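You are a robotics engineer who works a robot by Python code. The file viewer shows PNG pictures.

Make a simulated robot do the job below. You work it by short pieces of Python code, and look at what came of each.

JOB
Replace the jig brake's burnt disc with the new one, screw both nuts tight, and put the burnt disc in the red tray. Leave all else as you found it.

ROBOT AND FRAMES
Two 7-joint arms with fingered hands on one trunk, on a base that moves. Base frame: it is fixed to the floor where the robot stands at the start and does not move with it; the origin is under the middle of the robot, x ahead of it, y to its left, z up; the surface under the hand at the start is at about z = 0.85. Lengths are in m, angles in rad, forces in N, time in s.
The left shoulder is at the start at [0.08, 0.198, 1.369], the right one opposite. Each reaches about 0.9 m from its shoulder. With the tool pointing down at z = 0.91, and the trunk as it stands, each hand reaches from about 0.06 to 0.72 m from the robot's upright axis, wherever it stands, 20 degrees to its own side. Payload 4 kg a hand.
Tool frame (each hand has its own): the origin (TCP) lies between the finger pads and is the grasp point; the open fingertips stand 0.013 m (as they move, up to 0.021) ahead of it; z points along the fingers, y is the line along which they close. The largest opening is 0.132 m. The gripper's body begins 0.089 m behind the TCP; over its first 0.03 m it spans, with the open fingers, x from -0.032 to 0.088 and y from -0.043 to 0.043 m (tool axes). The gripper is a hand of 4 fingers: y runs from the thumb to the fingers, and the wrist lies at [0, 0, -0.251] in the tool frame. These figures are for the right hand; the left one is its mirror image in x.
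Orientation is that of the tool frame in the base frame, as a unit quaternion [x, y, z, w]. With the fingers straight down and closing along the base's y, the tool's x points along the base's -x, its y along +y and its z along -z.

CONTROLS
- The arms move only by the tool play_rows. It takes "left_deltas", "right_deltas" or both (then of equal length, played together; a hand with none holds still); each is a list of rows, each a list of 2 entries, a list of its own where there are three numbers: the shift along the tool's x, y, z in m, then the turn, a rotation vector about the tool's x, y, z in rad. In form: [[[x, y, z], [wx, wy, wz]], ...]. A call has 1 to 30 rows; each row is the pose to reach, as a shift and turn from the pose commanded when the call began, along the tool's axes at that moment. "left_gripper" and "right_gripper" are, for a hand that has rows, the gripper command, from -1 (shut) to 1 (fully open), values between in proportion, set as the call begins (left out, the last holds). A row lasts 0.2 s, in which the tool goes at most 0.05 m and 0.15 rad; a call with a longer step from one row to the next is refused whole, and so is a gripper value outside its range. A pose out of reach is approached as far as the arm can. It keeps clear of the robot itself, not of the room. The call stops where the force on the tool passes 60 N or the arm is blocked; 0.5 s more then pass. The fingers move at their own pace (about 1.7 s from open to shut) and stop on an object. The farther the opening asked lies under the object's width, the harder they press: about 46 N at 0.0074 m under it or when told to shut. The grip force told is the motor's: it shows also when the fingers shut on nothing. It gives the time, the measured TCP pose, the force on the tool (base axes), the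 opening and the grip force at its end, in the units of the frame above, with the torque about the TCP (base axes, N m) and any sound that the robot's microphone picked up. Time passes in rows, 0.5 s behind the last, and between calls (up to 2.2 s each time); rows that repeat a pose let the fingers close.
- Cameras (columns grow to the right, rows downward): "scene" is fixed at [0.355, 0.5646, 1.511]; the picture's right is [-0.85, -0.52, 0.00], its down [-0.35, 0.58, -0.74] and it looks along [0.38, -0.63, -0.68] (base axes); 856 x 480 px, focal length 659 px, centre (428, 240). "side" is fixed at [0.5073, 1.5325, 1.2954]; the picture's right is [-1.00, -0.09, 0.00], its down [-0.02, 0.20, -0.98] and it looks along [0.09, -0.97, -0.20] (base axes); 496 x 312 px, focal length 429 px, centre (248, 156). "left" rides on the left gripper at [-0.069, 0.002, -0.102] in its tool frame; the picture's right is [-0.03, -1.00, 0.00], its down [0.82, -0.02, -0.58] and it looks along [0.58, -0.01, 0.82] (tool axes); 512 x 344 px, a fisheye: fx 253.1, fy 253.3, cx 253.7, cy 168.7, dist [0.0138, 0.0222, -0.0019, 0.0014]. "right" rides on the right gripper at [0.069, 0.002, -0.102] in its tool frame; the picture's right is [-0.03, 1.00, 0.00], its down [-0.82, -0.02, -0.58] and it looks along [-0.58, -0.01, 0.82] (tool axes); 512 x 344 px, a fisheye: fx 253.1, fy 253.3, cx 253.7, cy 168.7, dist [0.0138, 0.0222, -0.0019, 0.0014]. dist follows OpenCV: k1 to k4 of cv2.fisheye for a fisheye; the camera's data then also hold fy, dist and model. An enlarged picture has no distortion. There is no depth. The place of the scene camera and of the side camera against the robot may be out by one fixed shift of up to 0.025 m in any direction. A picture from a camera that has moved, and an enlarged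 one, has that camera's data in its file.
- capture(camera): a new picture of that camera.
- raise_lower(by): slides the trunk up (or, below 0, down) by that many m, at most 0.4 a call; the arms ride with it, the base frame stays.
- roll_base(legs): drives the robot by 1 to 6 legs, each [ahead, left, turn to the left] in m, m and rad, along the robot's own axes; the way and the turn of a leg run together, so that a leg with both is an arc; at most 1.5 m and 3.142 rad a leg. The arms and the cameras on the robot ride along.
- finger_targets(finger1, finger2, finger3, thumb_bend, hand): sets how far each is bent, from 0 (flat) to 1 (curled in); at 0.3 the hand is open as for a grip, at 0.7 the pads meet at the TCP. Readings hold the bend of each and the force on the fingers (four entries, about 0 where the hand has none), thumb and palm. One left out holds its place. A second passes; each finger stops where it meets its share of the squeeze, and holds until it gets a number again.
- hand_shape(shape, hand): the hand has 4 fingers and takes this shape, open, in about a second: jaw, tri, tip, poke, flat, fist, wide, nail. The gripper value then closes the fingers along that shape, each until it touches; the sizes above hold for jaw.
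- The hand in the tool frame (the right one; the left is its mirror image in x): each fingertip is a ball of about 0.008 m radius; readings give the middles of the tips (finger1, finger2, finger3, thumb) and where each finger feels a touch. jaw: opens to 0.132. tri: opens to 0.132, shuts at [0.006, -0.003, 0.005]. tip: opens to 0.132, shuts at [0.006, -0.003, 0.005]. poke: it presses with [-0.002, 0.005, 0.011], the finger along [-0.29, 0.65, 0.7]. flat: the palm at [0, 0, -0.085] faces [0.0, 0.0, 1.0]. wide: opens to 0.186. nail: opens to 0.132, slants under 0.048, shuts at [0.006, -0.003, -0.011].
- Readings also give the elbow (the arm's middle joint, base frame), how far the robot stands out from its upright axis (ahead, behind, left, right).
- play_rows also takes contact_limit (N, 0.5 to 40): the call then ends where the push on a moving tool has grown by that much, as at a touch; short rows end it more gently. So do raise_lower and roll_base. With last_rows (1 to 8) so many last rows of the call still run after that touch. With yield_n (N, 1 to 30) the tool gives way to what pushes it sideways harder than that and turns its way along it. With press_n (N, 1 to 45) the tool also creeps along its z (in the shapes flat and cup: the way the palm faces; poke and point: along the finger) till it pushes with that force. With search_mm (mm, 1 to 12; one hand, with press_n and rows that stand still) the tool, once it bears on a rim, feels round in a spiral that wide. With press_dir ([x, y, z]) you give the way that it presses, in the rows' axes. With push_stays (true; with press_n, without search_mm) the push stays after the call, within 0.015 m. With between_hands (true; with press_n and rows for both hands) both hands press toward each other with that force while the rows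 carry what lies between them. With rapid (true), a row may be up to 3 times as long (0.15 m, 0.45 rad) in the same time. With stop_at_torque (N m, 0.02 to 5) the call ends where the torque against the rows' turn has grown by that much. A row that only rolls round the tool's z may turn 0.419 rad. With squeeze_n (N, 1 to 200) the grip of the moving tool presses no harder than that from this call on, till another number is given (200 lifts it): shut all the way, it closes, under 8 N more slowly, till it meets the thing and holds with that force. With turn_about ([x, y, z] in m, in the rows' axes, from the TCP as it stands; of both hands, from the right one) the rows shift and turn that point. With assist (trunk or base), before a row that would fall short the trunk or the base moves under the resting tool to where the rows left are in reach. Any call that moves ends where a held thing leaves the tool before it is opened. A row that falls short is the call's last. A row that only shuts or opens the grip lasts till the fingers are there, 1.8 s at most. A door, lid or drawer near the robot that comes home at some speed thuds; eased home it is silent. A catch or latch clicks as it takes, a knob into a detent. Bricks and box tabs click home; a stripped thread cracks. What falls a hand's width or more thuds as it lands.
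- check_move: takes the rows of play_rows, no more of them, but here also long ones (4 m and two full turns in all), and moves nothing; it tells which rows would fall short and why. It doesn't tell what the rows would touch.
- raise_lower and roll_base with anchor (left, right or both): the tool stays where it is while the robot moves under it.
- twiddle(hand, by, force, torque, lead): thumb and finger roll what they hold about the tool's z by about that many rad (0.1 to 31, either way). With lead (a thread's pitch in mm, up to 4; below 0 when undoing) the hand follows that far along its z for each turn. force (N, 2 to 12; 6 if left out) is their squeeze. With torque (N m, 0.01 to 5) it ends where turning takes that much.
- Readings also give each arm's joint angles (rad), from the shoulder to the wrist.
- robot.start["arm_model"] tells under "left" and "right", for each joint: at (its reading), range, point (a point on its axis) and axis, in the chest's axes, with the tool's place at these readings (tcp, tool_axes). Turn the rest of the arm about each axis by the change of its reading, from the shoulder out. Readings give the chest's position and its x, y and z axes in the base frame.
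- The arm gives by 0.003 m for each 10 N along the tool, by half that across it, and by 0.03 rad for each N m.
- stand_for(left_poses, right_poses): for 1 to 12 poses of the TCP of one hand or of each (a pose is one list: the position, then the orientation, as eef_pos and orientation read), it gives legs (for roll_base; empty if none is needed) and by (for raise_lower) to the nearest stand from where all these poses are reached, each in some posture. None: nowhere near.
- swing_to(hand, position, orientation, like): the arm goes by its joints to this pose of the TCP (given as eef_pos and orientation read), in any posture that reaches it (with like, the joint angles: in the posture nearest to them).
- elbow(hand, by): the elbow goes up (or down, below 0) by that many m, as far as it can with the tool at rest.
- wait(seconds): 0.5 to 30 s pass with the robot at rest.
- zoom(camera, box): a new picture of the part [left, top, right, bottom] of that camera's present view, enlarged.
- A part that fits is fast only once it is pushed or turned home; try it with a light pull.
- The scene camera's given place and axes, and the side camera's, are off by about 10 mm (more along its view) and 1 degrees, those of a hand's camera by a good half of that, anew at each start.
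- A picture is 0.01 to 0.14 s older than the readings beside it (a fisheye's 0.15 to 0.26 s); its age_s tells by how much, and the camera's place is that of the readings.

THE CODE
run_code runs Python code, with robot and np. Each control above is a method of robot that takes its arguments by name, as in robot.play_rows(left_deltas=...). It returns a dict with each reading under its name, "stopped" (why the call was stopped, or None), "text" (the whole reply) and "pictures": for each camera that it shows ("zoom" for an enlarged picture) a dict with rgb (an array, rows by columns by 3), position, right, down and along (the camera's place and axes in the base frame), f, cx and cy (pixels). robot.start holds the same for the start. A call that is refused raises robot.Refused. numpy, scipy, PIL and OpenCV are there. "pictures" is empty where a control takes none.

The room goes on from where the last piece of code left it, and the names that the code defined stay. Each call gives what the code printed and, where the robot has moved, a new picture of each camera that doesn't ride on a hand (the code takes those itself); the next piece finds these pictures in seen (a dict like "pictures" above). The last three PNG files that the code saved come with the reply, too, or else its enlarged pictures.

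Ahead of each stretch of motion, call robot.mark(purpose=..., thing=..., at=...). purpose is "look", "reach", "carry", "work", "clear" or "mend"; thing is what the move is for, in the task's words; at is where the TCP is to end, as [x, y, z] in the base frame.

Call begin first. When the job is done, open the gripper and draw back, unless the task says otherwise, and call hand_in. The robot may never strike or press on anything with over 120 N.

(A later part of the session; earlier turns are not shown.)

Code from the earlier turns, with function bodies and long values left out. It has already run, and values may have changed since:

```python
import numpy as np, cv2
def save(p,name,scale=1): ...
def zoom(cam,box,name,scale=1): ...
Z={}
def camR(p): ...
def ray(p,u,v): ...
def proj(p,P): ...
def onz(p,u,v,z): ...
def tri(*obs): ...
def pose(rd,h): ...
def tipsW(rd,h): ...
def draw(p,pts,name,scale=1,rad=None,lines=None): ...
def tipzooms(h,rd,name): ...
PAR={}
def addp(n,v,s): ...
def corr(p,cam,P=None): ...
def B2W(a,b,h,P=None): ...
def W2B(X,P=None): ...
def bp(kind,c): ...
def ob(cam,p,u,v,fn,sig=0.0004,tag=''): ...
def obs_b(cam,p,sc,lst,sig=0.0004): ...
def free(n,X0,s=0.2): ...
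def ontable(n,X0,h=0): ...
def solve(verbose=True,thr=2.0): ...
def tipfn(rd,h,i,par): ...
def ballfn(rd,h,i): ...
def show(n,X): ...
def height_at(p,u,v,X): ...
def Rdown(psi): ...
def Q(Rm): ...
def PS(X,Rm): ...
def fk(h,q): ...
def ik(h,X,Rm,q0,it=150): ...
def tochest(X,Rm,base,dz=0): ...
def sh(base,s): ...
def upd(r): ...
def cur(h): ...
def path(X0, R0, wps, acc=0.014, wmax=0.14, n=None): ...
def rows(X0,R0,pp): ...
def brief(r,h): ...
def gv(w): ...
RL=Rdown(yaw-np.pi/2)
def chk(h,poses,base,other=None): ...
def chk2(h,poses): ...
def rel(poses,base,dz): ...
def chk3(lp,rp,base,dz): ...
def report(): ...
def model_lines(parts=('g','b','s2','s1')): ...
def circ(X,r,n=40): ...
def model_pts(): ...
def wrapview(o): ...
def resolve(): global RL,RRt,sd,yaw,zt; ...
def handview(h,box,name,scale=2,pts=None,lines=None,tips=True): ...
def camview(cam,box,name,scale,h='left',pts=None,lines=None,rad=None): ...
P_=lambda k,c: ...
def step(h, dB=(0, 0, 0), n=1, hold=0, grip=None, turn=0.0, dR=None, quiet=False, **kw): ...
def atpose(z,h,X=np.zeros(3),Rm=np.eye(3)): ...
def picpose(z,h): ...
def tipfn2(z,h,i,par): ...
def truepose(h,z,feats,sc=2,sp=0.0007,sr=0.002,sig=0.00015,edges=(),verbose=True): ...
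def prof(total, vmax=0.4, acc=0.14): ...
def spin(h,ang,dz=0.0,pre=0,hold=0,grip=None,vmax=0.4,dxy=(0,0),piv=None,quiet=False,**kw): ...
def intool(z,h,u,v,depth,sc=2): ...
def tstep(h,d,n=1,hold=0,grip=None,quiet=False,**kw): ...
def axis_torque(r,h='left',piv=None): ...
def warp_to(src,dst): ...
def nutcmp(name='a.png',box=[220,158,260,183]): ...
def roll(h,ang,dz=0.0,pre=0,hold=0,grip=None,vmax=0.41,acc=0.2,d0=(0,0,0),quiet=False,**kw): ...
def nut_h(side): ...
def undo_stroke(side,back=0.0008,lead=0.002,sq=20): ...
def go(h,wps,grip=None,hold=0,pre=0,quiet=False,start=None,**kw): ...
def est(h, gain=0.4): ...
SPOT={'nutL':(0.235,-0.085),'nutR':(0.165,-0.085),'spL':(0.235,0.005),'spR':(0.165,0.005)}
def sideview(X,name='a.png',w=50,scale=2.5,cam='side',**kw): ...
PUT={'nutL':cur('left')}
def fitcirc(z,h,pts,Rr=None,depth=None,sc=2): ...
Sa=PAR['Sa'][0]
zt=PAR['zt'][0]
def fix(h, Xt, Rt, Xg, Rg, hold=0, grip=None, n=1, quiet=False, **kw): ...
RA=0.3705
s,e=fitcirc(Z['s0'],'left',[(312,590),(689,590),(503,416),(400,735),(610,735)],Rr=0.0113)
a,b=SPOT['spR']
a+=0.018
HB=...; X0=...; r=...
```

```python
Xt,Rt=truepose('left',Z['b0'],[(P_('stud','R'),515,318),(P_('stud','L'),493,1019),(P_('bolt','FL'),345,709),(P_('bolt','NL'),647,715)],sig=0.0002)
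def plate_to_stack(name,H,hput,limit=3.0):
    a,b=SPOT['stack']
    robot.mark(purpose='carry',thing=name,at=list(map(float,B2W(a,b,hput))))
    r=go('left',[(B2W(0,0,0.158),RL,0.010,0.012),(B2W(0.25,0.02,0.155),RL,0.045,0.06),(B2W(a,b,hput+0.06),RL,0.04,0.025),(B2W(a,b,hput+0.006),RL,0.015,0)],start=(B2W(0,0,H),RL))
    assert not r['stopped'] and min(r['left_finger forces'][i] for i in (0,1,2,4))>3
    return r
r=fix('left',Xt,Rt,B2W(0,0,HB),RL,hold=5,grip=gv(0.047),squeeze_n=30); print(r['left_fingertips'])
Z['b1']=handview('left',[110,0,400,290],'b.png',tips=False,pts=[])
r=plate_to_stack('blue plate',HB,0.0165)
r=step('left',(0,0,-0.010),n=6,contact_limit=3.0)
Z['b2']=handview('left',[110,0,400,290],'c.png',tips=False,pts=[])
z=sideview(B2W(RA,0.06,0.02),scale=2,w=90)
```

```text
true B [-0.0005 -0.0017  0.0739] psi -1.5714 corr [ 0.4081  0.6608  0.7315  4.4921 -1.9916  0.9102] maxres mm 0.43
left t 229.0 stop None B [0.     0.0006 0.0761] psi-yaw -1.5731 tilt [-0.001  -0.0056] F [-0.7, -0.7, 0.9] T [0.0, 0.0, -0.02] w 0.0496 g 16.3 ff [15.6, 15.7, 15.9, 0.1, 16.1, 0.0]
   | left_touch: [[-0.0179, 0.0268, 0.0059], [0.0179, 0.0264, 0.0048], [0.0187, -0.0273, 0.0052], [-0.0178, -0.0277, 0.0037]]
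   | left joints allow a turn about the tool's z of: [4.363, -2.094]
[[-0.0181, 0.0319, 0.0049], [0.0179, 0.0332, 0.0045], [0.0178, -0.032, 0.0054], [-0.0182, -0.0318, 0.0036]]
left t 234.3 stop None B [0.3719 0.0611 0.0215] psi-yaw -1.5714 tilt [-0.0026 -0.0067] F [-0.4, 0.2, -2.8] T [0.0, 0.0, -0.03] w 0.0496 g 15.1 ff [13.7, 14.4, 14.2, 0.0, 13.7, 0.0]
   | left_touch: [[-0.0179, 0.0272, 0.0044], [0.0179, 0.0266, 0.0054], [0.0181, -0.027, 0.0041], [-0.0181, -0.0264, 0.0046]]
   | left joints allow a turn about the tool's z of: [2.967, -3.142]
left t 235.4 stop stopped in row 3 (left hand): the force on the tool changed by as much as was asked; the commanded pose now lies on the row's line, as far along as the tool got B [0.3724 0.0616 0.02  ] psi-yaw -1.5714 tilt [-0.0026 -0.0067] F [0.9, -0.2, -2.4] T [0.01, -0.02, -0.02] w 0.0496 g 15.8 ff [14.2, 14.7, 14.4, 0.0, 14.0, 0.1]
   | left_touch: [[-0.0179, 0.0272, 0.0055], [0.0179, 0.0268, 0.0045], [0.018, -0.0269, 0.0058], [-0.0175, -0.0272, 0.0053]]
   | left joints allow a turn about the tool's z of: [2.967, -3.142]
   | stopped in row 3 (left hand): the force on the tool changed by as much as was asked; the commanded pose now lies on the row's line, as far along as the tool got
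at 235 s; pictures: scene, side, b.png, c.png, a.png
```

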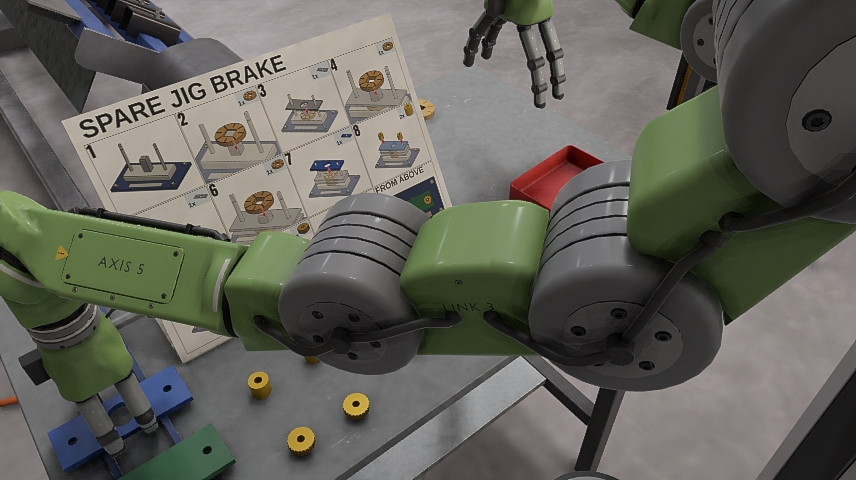

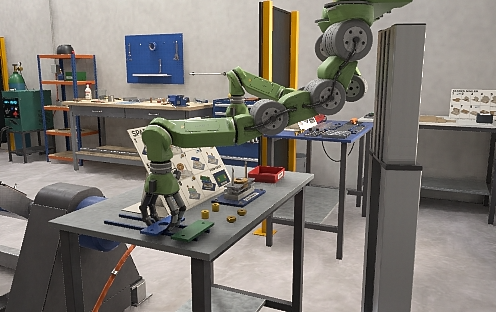

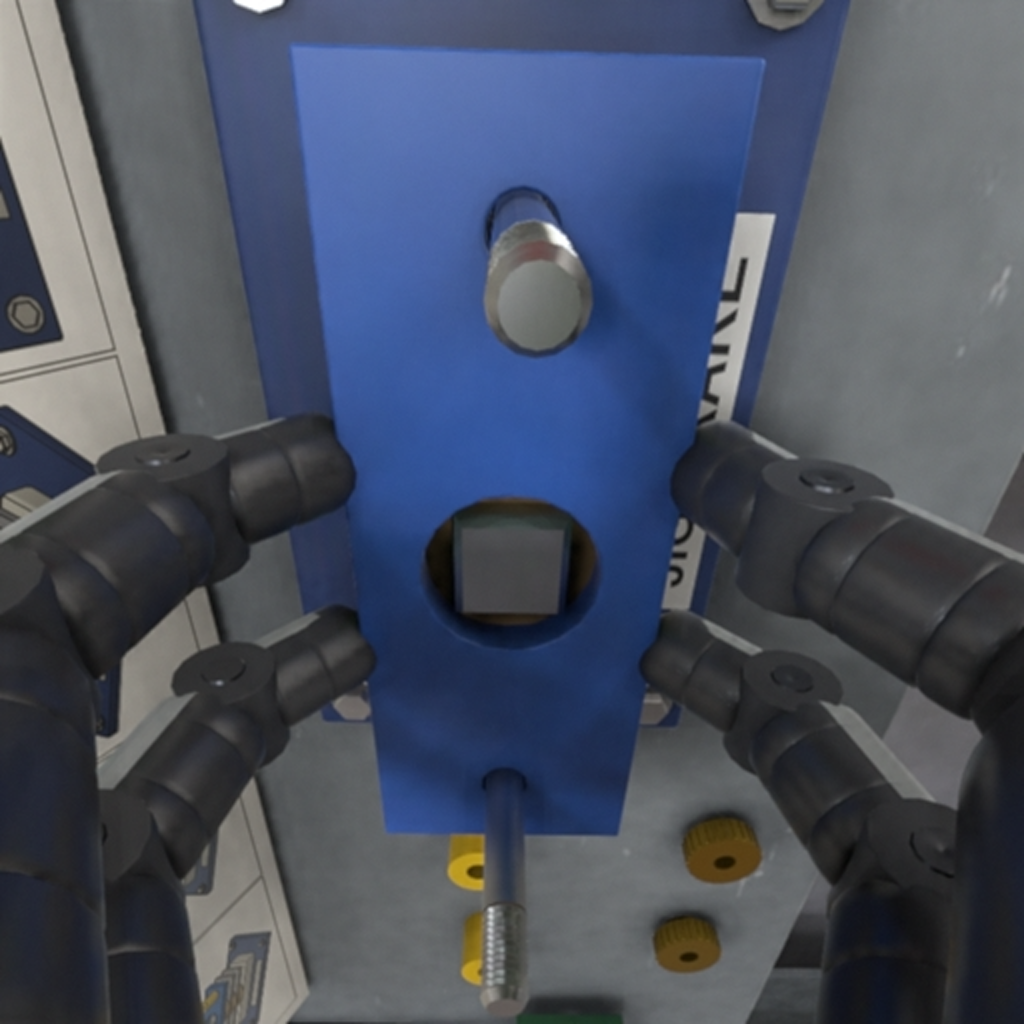

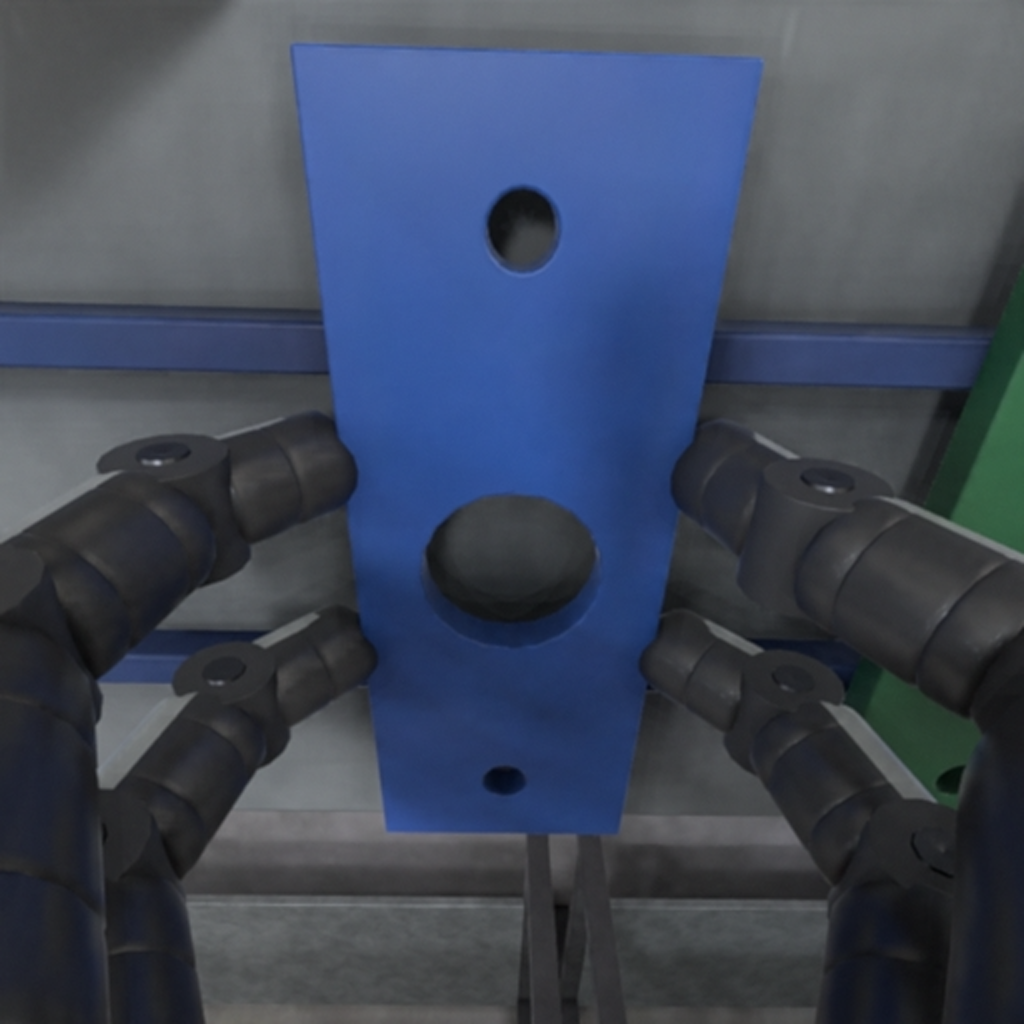

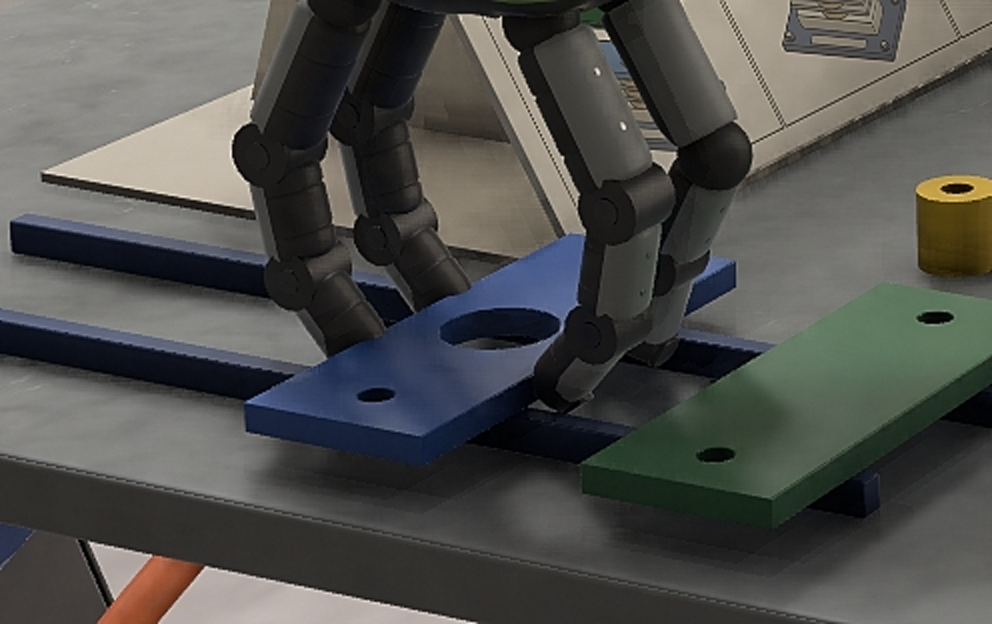

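```python
r=step('left',(-0.0015,-0.0005,-0.007),n=5,contact_limit=4.0)
r=upd(robot.wait(seconds=0.5)); brief(r,'left')
z=sideview(B2W(RA,0.06,0.015),scale=2,w=70)
```

```text
left t 236.6 stop stopped in row 3 (left hand): the force on the tool changed by as much as was asked; the commanded pose now lies on the row's line, as far along as the tool got B [0.3708 0.0614 0.0191] psi-yaw -1.5714 tilt [-0.0026 -0.0067] F [-0.5, 0.3, -0.9] T [-0.01, -0.02, 0.01] w 0.0496 g 15.3 ff [14.0, 14.4, 14.7, 0.0, 14.4, 0.0]
   | left_touch: [[-0.0174, 0.0265, 0.0049], [0.0184, 0.0275, 0.0049], [0.0179, -0.0269, 0.0051], [-0.0182, -0.0273, 0.0049]]
   | left joints allow a turn about the tool's z of: [2.967, -3.142]
   | stopped in row 3 (left hand): the force on the tool changed by as much as was asked; the commanded pose now lies on the row's line, as far along as the tool got
left t 237.1 stop None B [0.3711 0.0611 0.0192] psi-yaw -1.5731 tilt [-0.0026 -0.0067] F [-0.7, -0.8, -1.9] T [0.06, -0.01, -0.02] w 0.0496 g 15.4 ff [14.1, 14.5, 14.4, 0.1, 14.1, 0.0]
   | left_touch: [[-0.0182, 0.027, 0.0049], [0.0179, 0.0263, 0.0048], [0.0176, -0.0267, 0.0056], [-0.0183, -0.0264, 0.005]]
at 237 s; pictures: scene, side, a.png
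```

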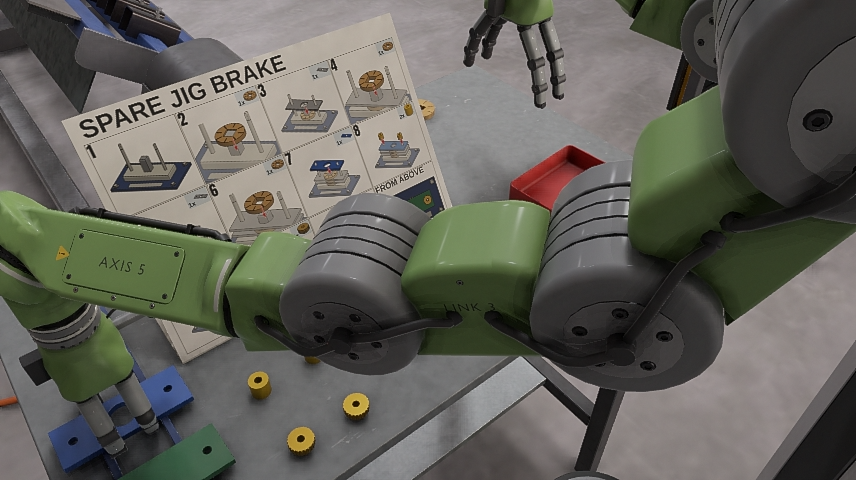

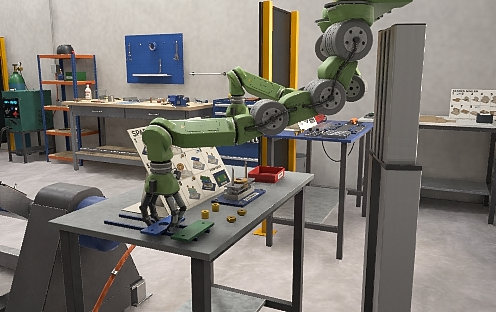

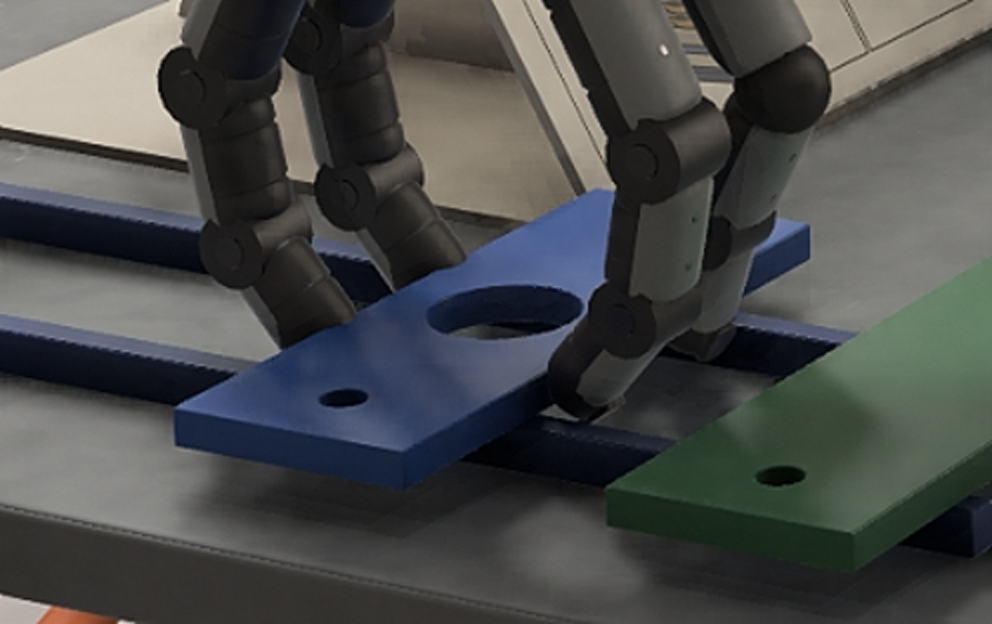

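```python
c=corr(z,'side')
def on_a(c,u,v,a):
    o,d=ray(c,u,v); ob_=W2B(o); db=W2B(o+d)-ob_; return ob_+db*(a-ob_[0])/db[0]
print('blue',on_a(c,404/2,453/2,0.4405),on_a(c,404/2,491/2,0.4405),on_a(c,175/2,409/2,0.4405))
print('green',on_a(c,854/2,533/2,0.440),on_a(c,854/2,572/2,0.440),on_a(c,608/2,489/2,0.440))
```

```text
blue [0.4405 0.0338 0.0167] [0.4405 0.0342 0.009 ] [0.4405 0.0873 0.0166]
green [ 0.44   -0.0653  0.0177] [ 0.44   -0.065   0.0101] [ 0.44   -0.0118  0.017 ]
at 237 s; pictures: none, as the robot has not moved
```

```python
def release(name,w,h='left',pic=None,box=[110,0,400,290],fn='b.png'):
    PUT[name]=cur(h); X0,R0=cur(h)
    robot.mark(purpose='clear',thing=name,at=list(map(float,X0+[0,0,0.05])))
    r=tstep(h,[0,0,0],hold=1,grip=gv(w),quiet=True)
    if pic: Z[pic]=handview(h,box,fn,tips=False,pts=[])
    return r
def to_brake(name,H,w):
    X0,R0=cur('left'); B0=W2B(X0); XT=B2W(0,0,H)
    robot.mark(purpose='reach',thing=name,at=list(map(float,XT)))
    return go('left',[(X0+[0,0,0.06],RL,0.02,0.03),(B2W(0.22,0.015,0.16),RL,0.045,0.05),(B2W(0,0,0.155),RL,0.04,0.025),(XT,RL,0.018,0)],grip=None if w is None else gv(w),hold=3)
release('blue plate',0.066,pic='blue_put')
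HD3=PAR['s2t'][0]+0.012; print(HD3)
r=to_brake('top disc',HD3,None)
Z['d0']=handview('left',[110,0,400,290],'c.png',tips=False,lines=model_lines(('s2',)))
z=sideview(B2W(0,0,0.06),scale=2,w=50)
```

```text
0.06914003967474934
left t 244.4 stop None B [-0.0011  0.0006  0.0692] psi-yaw -1.5714 tilt [0.0005 0.0028] F [-0.2, 0.1, -0.5] T [-0.02, 0.01, 0.01] w 0.0657 g 0.0 ff [0.0, 0.1, 0.0, 0.0, 0.0, 0.0]
   | left joints allow a turn about the tool's z of: [4.363, -2.094]
at 244 s; pictures: scene, side, b.png, c.png, a.png
```

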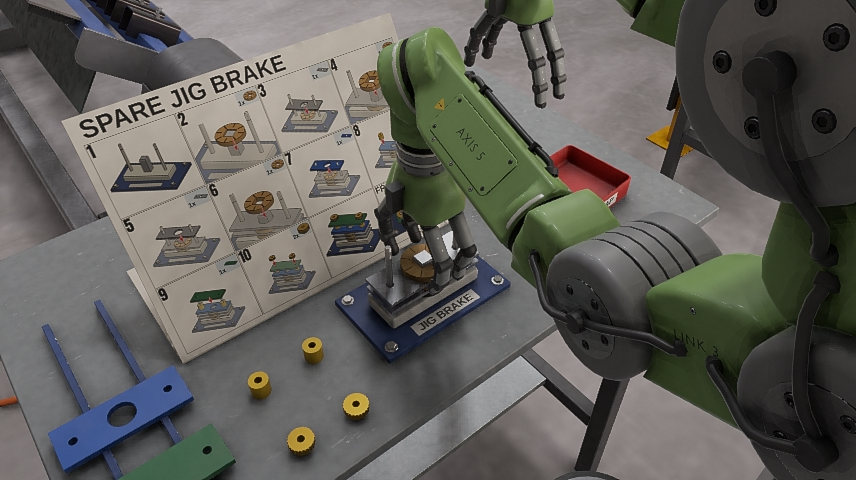

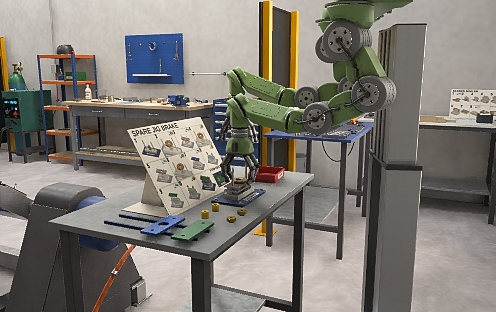

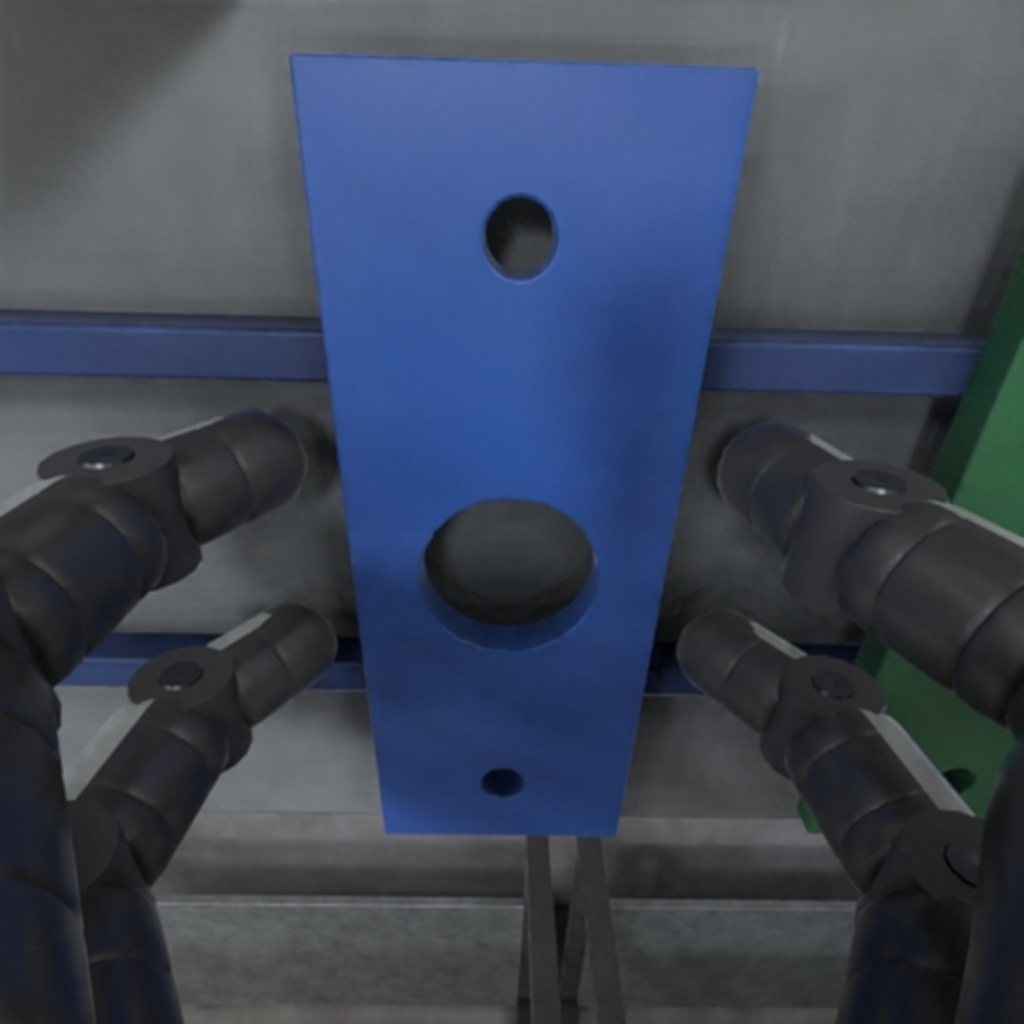

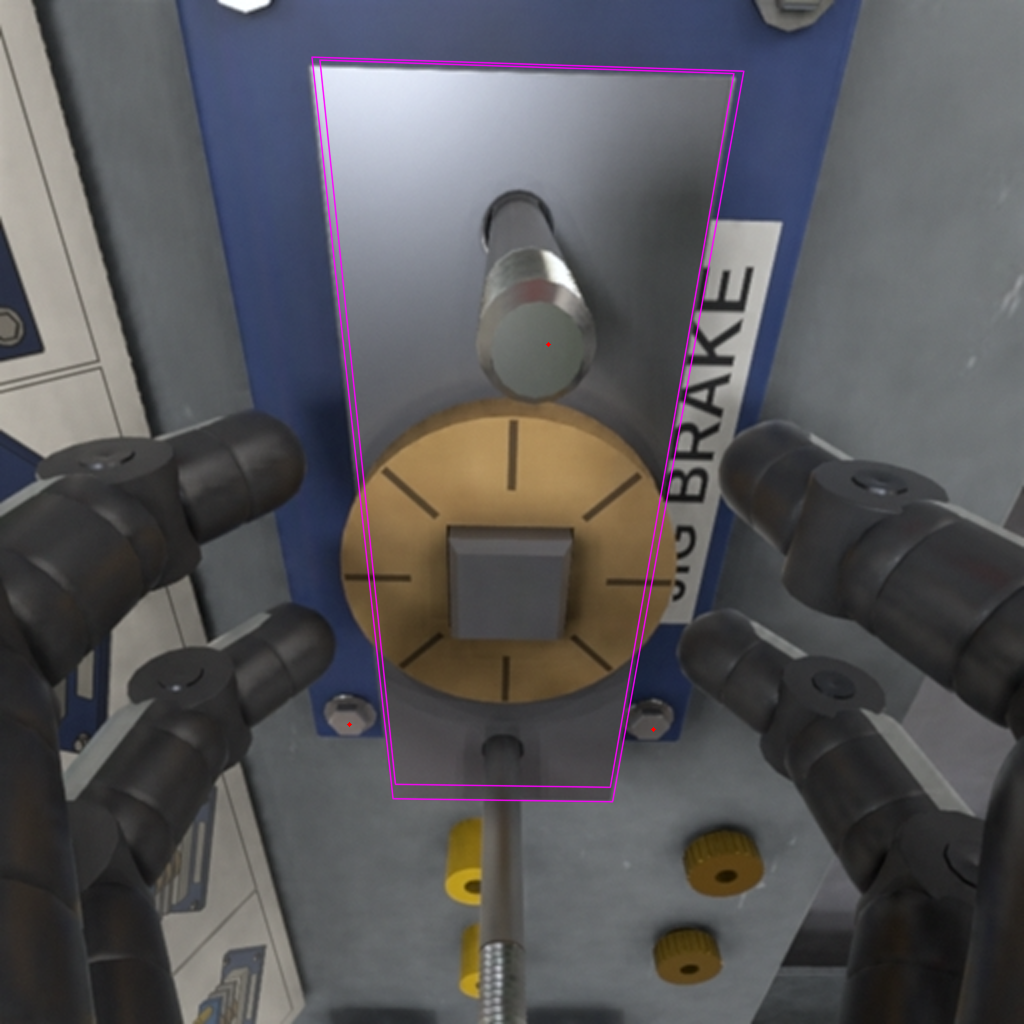

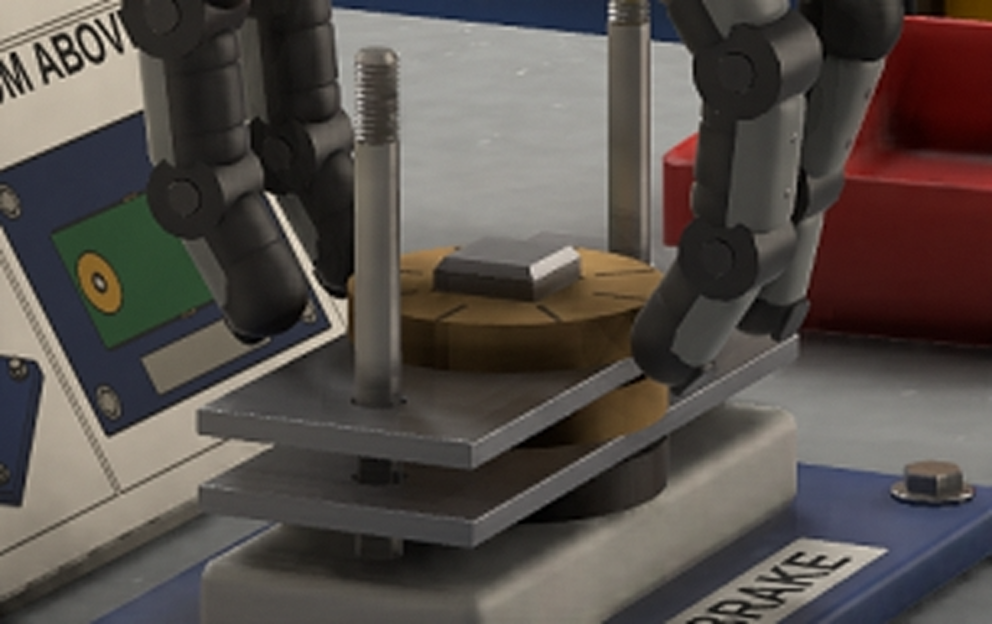

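```python
Xt,Rt=truepose('left',Z['d0'],[(P_('stud','R'),538,350),(P_('s2t','FR'),311,65),(P_('s2t','NR'),736,76),(P_('bolt','FL'),349,721),(P_('bolt','NL'),651,726)],sig=0.0003)
c=atpose(Z['d0'],'left',Xt,Rt); cs=corr(z,'side')
for uv,uv2 in [((457,553),(492,235)),((563,554),(572,243)),((560,640),(529,270)),((453,638),(450,262))]: print(W2B(tri((c,uv[0]/2,uv[1]/2),(cs,uv2[0]/2,uv2[1]/2))[0]))
for uv in [(446,525),(574,527),(341,570),(676,575),(513,415),(506,703)]: print('disc',W2B(onz(c,uv[0]/2,uv[1]/2,zt+0.0665)))
r=fix('left',Xt,Rt,B2W(0,0,HD3),RL,hold=6,grip=gv(0.042),squeeze_n=30); print(r['left_fingertips'])
Z['d1']=handview('left',[150,60,360,270],'b.png',tips=False,pts=[])
robot.mark(purpose='carry',thing='top disc',at=list(map(float,B2W(RA,0.06,0.029))))
r=step('left',(0,0,0.007),n=2,hold=1)
z=sideview(B2W(0,0,0.06),scale=2,w=50)
```

```text
true B [-0.0018 -0.0002  0.0701] psi -1.5719 corr [-0.77   -0.3749  1.1282  1.2538 -0.9868 -0.5795] maxres mm 0.22
[-0.0089  0.0081  0.0729]
[-0.0089 -0.0084  0.073 ]
[ 0.0092 -0.0089  0.0721]
[0.0085 0.0087 0.072 ]
disc [-0.0101  0.0108  0.0665]
disc [-0.0102 -0.0104  0.0665]
disc [-0.001   0.0292  0.0665]
disc [-0.0012 -0.0289  0.0665]
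disc [-0.0288  0.0003  0.0665]
disc [ 0.0297 -0.0001  0.0665]
left t 246.3 stop None B [-0.0001  0.0006  0.0692] psi-yaw -1.5714 tilt [0.0037 0.0051] F [1.4, -1.1, 0.9] T [-0.03, -0.02, 0.01] w 0.0432 g 9.2 ff [10.4, 10.3, 10.4, 0.1, 9.2, 0.1]
   | left_touch: [[-0.0159, 0.0246, 0.0058], [0.0161, 0.0241, 0.0055], [0.016, -0.024, 0.0046], [-0.0161, -0.0237, 0.0052]]
   | left joints allow a turn about the tool's z of: [4.363, -2.094]
[[-0.0178, 0.0295, 0.0051], [0.0174, 0.0279, 0.0038], [0.0178, -0.0281, 0.0036], [-0.0188, -0.0286, 0.0049]]
left t 247.4 stop None B [ 0.001  -0.0006  0.0738] psi-yaw -1.5714 tilt [0.0005 0.0028] F [-0.7, -3.3, -1.2] T [-0.05, 0.01, 0.0] w 0.0429 g 6.2 ff [7.2, 6.0, 6.1, 0.0, 7.3, 0.1]
   | left_touch: [[-0.015, 0.0235, 0.0045], [0.0153, 0.0232, 0.0046], [0.0148, -0.0238, 0.005], [-0.0158, -0.0245, 0.0045]]
   | left joints allow a turn about the tool's z of: [4.363, -2.094]
at 247 s; pictures: scene, side, b.png, a.png
```

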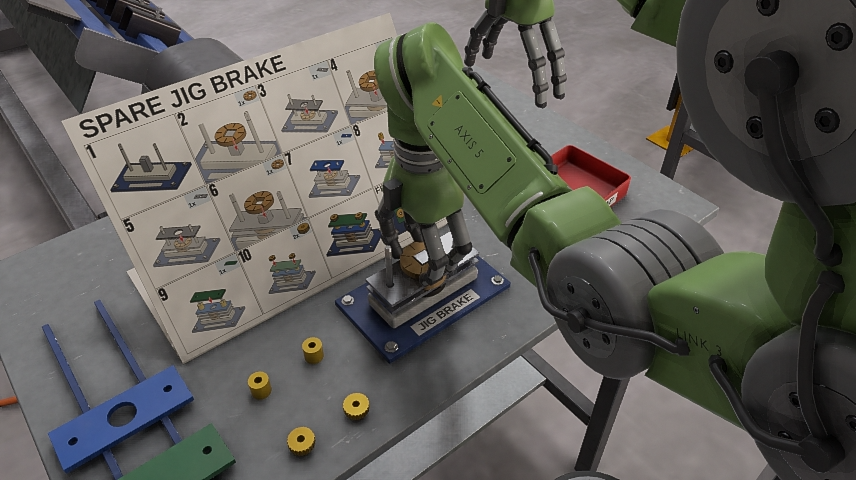

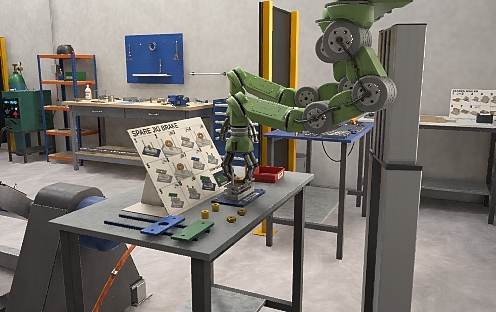

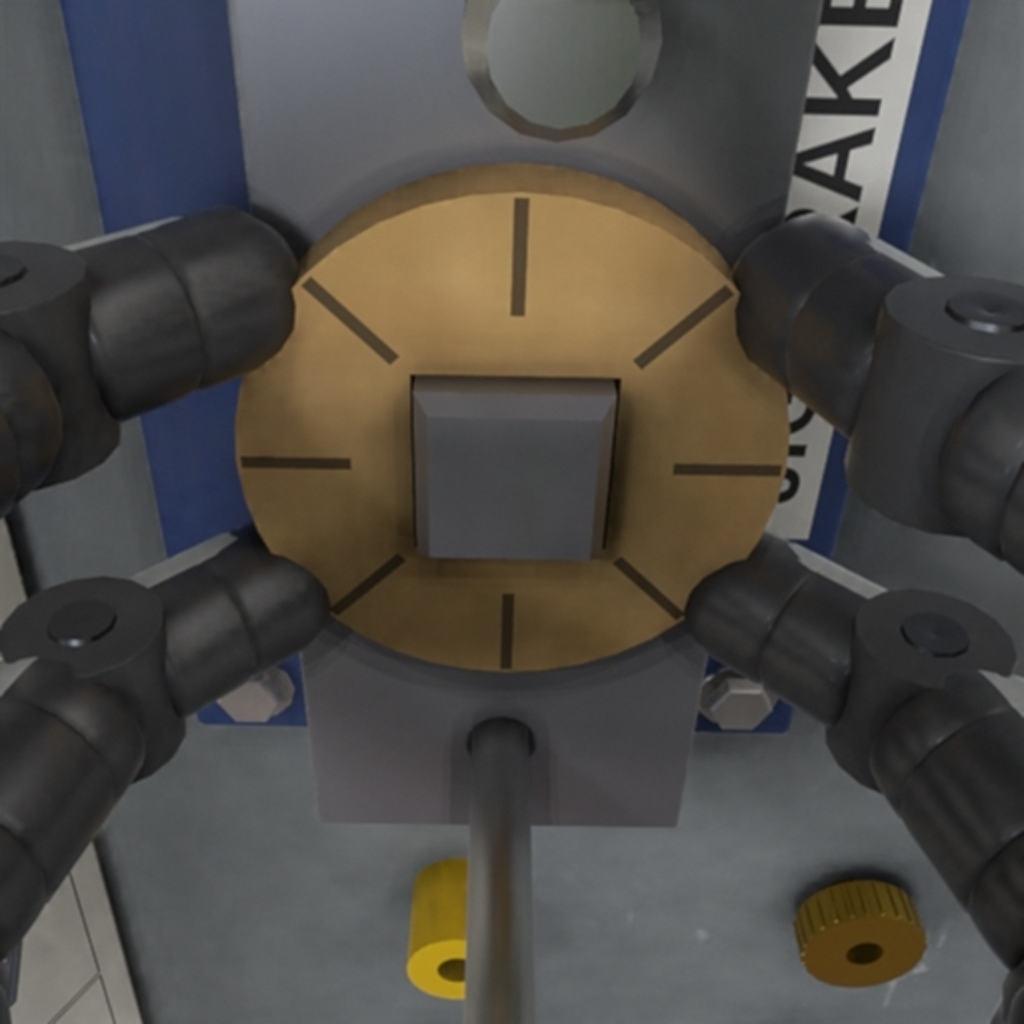

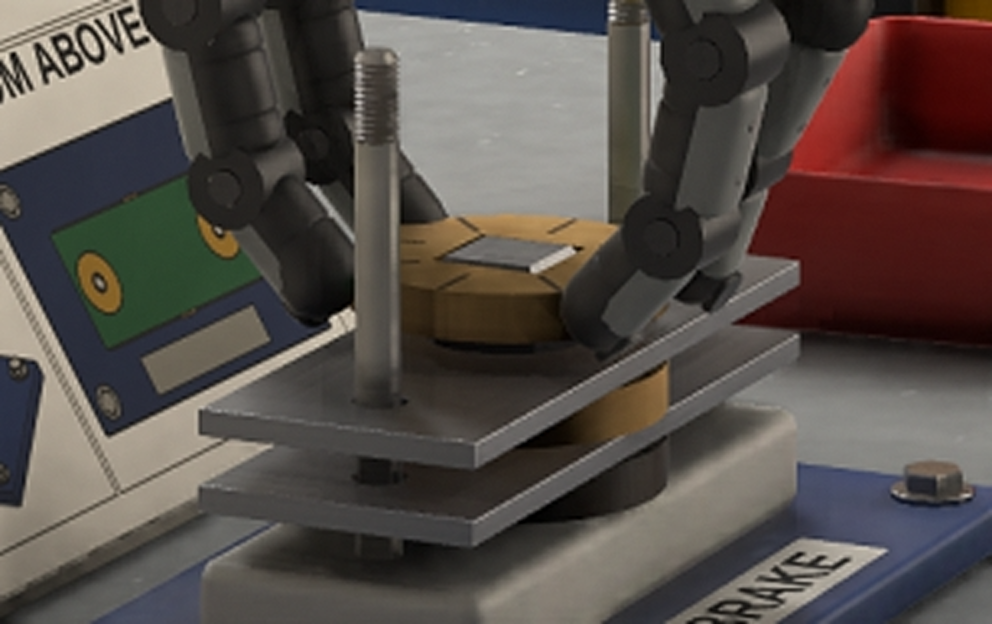

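```python
SPOT['stack']=(0.3706,0.0608)
def to_stack(name,Hs,hput,grip=None):
    a,b=SPOT['stack']
    robot.mark(purpose='carry',thing=name,at=list(map(float,B2W(a,b,hput))))
    r=go('left',[(B2W(0,0,0.158),RL,0.010 if 'plate' in name else 0.014,0.012),(B2W(0.25,0.02,0.155),RL,0.045,0.06),(B2W(a,b,hput+0.06),RL,0.04,0.025),(B2W(a,b,hput+0.005),RL,0.015,0)],start=(B2W(0,0,Hs),RL),grip=grip)
    assert not r['stopped'] and min(r['left_finger forces'][i] for i in (0,1,2,4))>3
    return r
def set_down(h,goal=None,depth=0.009,limit=3.5):
    d=np.array([0,0,-depth])
    if goal is not None: d[:2]=0.6*(np.array(goal)-W2B(cur(h)[0])[:2])
    X0,R0=cur(h); dv=R0.T@(B2W(*d)-B2W(0,0,0)); n=int(round(depth/0.0015))
    rs=[[[float(dv[0]*min(1,(i+1)/2)),float(dv[1]*min(1,(i+1)/2)),float(dv[2]*(i+1)/n)],[0,0,0]] for i in range(n)]
    r=upd(robot.play_rows(**{h+'_deltas':rs},contact_limit=limit)); brief(r,h); return r
r=to_stack('top disc',HD3+0.007,0.029,grip=gv(0.0385))
r=set_down('left',SPOT['stack'])
assert r['stopped']
release('top disc',0.066,pic='d3_put')
HS2=(PAR['s2t'][0]+PAR['s2b'][0])/2+0.005; print(HS2)
r=to_brake('upper steel plate',HS2,None)
Z['p0']=handview('left',[110,0,400,290],'c.png',tips=False,lines=model_lines(('s2',)))
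z=sideview(B2W(0,0,0.06),scale=2,w=50)
```

```text
left t 253.0 stop None B [0.3726 0.0595 0.0317] psi-yaw -1.5714 tilt [-0.0044 -0.0007] F [0.1, 0.4, -0.2] T [0.01, 0.0, 0.01] w 0.0416 g 19.1 ff [19.9, 19.5, 19.3, 0.0, 19.4, 0.0]
   | left_touch: [[-0.0162, 0.0242, 0.0045], [0.0154, 0.0223, 0.0055], [0.0156, -0.0225, 0.0052], [-0.0155, -0.0244, 0.0045]]
   | left joints allow a turn about the tool's z of: [2.967, -2.967]
left t 254.3 stop stopped in row 4 (left hand): the force on the tool changed by as much as was asked; the commanded pose now lies on the row's line, as far along as the tool got B [0.3739 0.0623 0.031 ] psi-yaw -1.5714 tilt [-0.0028  0.0005] F [1.1, -0.5, -0.3] T [0.04, -0.04, -0.02] w 0.0416 g 19.9 ff [20.1, 20.1, 19.9, 0.0, 19.3, 0.1]
   | left_touch: [[-0.0165, 0.0246, 0.0053], [0.0156, 0.0233, 0.0054], [0.0158, -0.023, 0.0056], [-0.0162, -0.0239, 0.0042]]
   | left joints allow a turn about the tool's z of: [2.967, -2.967]
   | stopped in row 4 (left hand): the force on the tool changed by as much as was asked; the commanded pose now lies on the row's line, as far along as the tool got
0.05992132412606456
left t 260.9 stop None B [0.0003 0.0014 0.06  ] psi-yaw -1.5714 tilt [-0.0005 -0.0028] F [0.6, -0.1, -0.2] T [-0.01, -0.03, -0.01] w 0.0659 g 0.0 ff [0.0, 0.0, 0.0, 0.0, 0.1, 0.0]
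   | left joints allow a turn about the tool's z of: [4.363, -2.094]
at 261 s; pictures: scene, side, b.png, c.png, a.png
```

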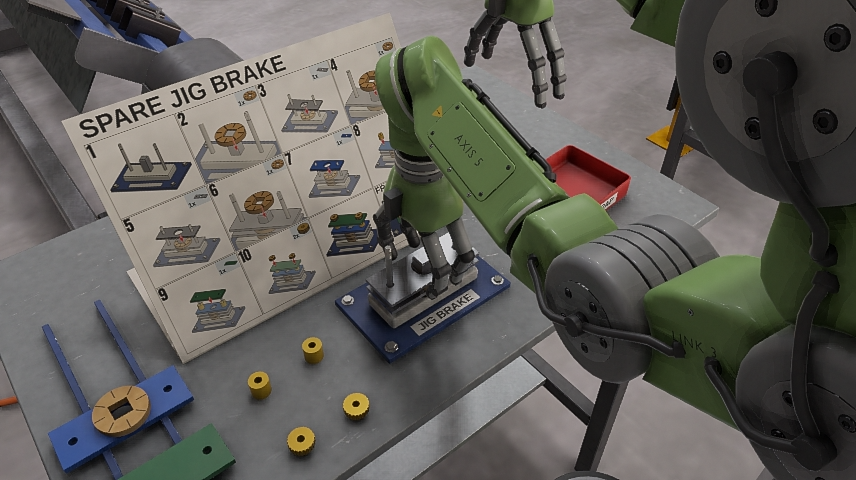

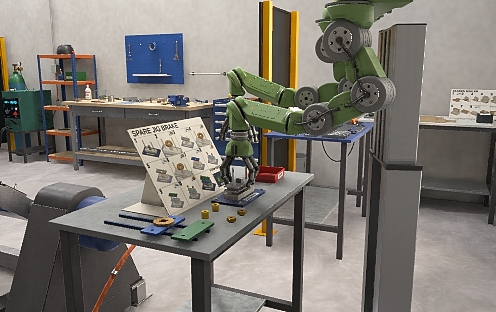

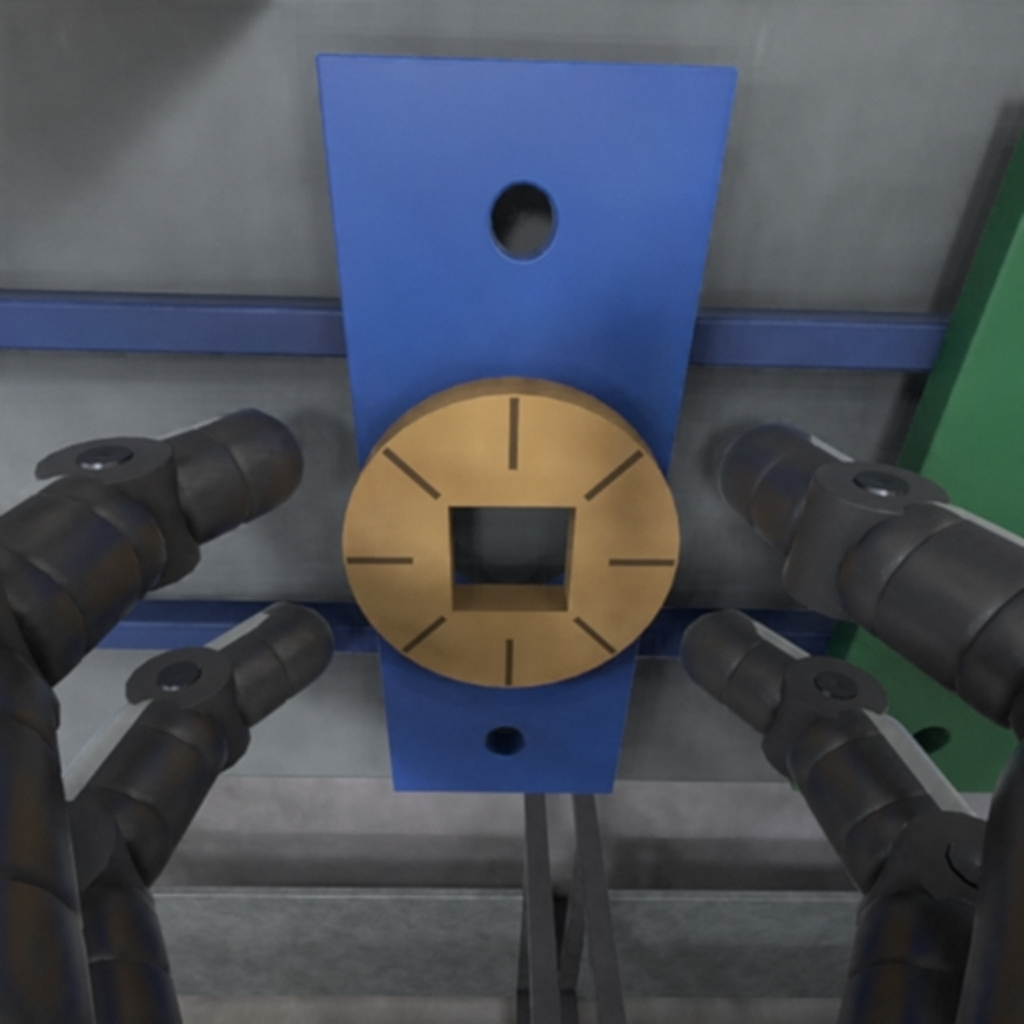

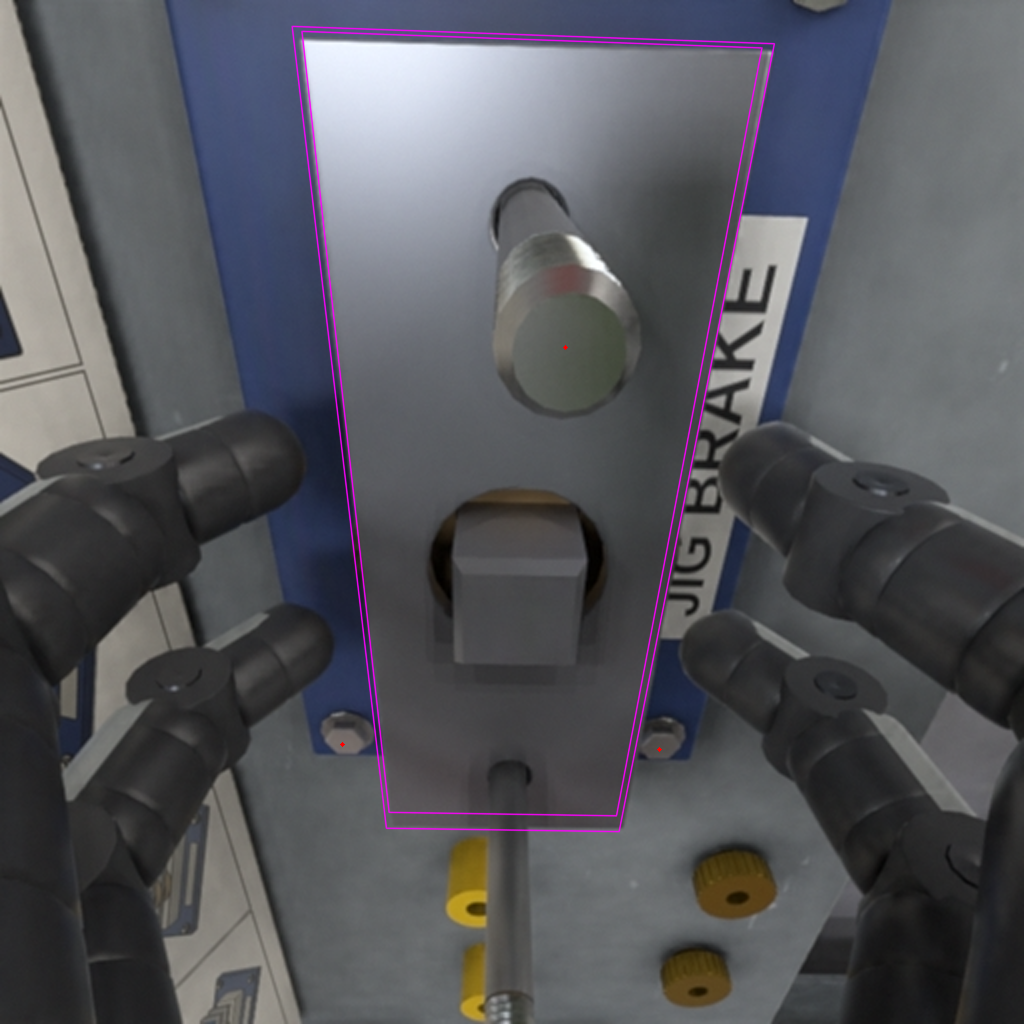

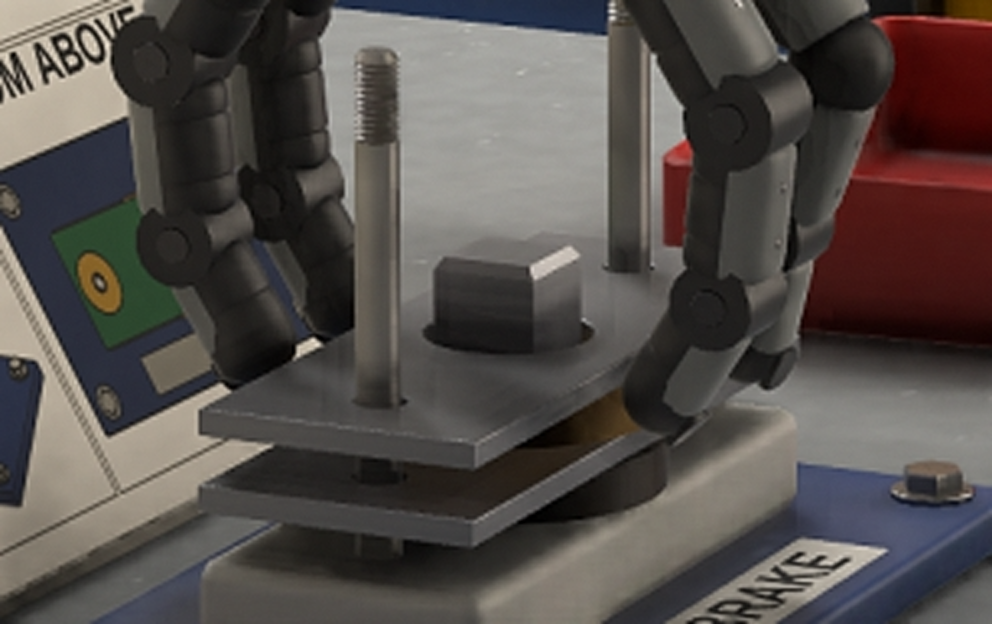

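```python
POST=0.0724
def post(sa,sb): return B2W(sa*0.0088,sb*0.0086,POST)
Xt,Rt=truepose('left',Z['p0'],[(P_('stud','R'),570,353),(P_('s2t','FR'),299,39),(P_('s2t','NR'),772,49),(P_('s2t','FL'),389,828),(P_('s2t','NL'),624,831),(P_('bolt','FL'),347,740),(P_('bolt','NL'),662,744)],sig=0.0003)
r=fix('left',Xt,Rt,B2W(0,0,HS2-0.0003),RL,hold=5,grip=gv(0.047),squeeze_n=30); print(r['left_fingertips'])
Z['p1']=handview('left',[110,0,400,290],'b.png',tips=False,pts=[])
robot.mark(purpose='carry',thing='upper steel plate',at=list(map(float,B2W(0.373,0.061,0.034))))
r=step('left',(0,0,0.008),n=2,hold=1)
z=sideview(B2W(0,0,0.06),scale=2,w=50)
```

```text
true B [0.0001 0.001  0.0601] psi -1.5727 corr [-0.0092 -0.3012  0.6431  2.0997 -1.2056 -2.4278] maxres mm 0.81
left t 262.6 stop None B [ 0.0014 -0.0006  0.0604] psi-yaw -1.5714 tilt [-0.0005 -0.0028] F [0.8, -0.3, -0.5] T [0.01, 0.0, 0.03] w 0.0493 g 14.0 ff [14.7, 14.8, 14.6, 0.0, 14.5, 0.0]
   | left_touch: [[-0.0182, 0.027, 0.0046], [0.0177, 0.0267, 0.0046], [0.0187, -0.0269, 0.0043], [-0.018, -0.0275, 0.0049]]
   | left joints allow a turn about the tool's z of: [4.189, -2.094]
[[-0.0179, 0.0325, 0.0052], [0.0184, 0.0315, 0.0055], [0.0184, -0.0312, 0.0048], [-0.0181, -0.0327, 0.0052]]
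left t 263.5 stop None B [-0.0004  0.0007  0.0666] psi-yaw -1.5714 tilt [-0.0005 -0.0028] F [0.3, -0.2, -2.0] T [0.01, 0.0, -0.02] w 0.0496 g 14.6 ff [13.3, 13.8, 13.5, 0.0, 13.1, 0.0]
   | left_touch: [[-0.0175, 0.0269, 0.005], [0.0175, 0.0272, 0.0049], [0.0174, -0.0263, 0.0049], [-0.0179, -0.0268, 0.0049]]
   | left joints allow a turn about the tool's z of: [4.363, -2.094]
at 264 s; pictures: scene, side, b.png, a.png
```

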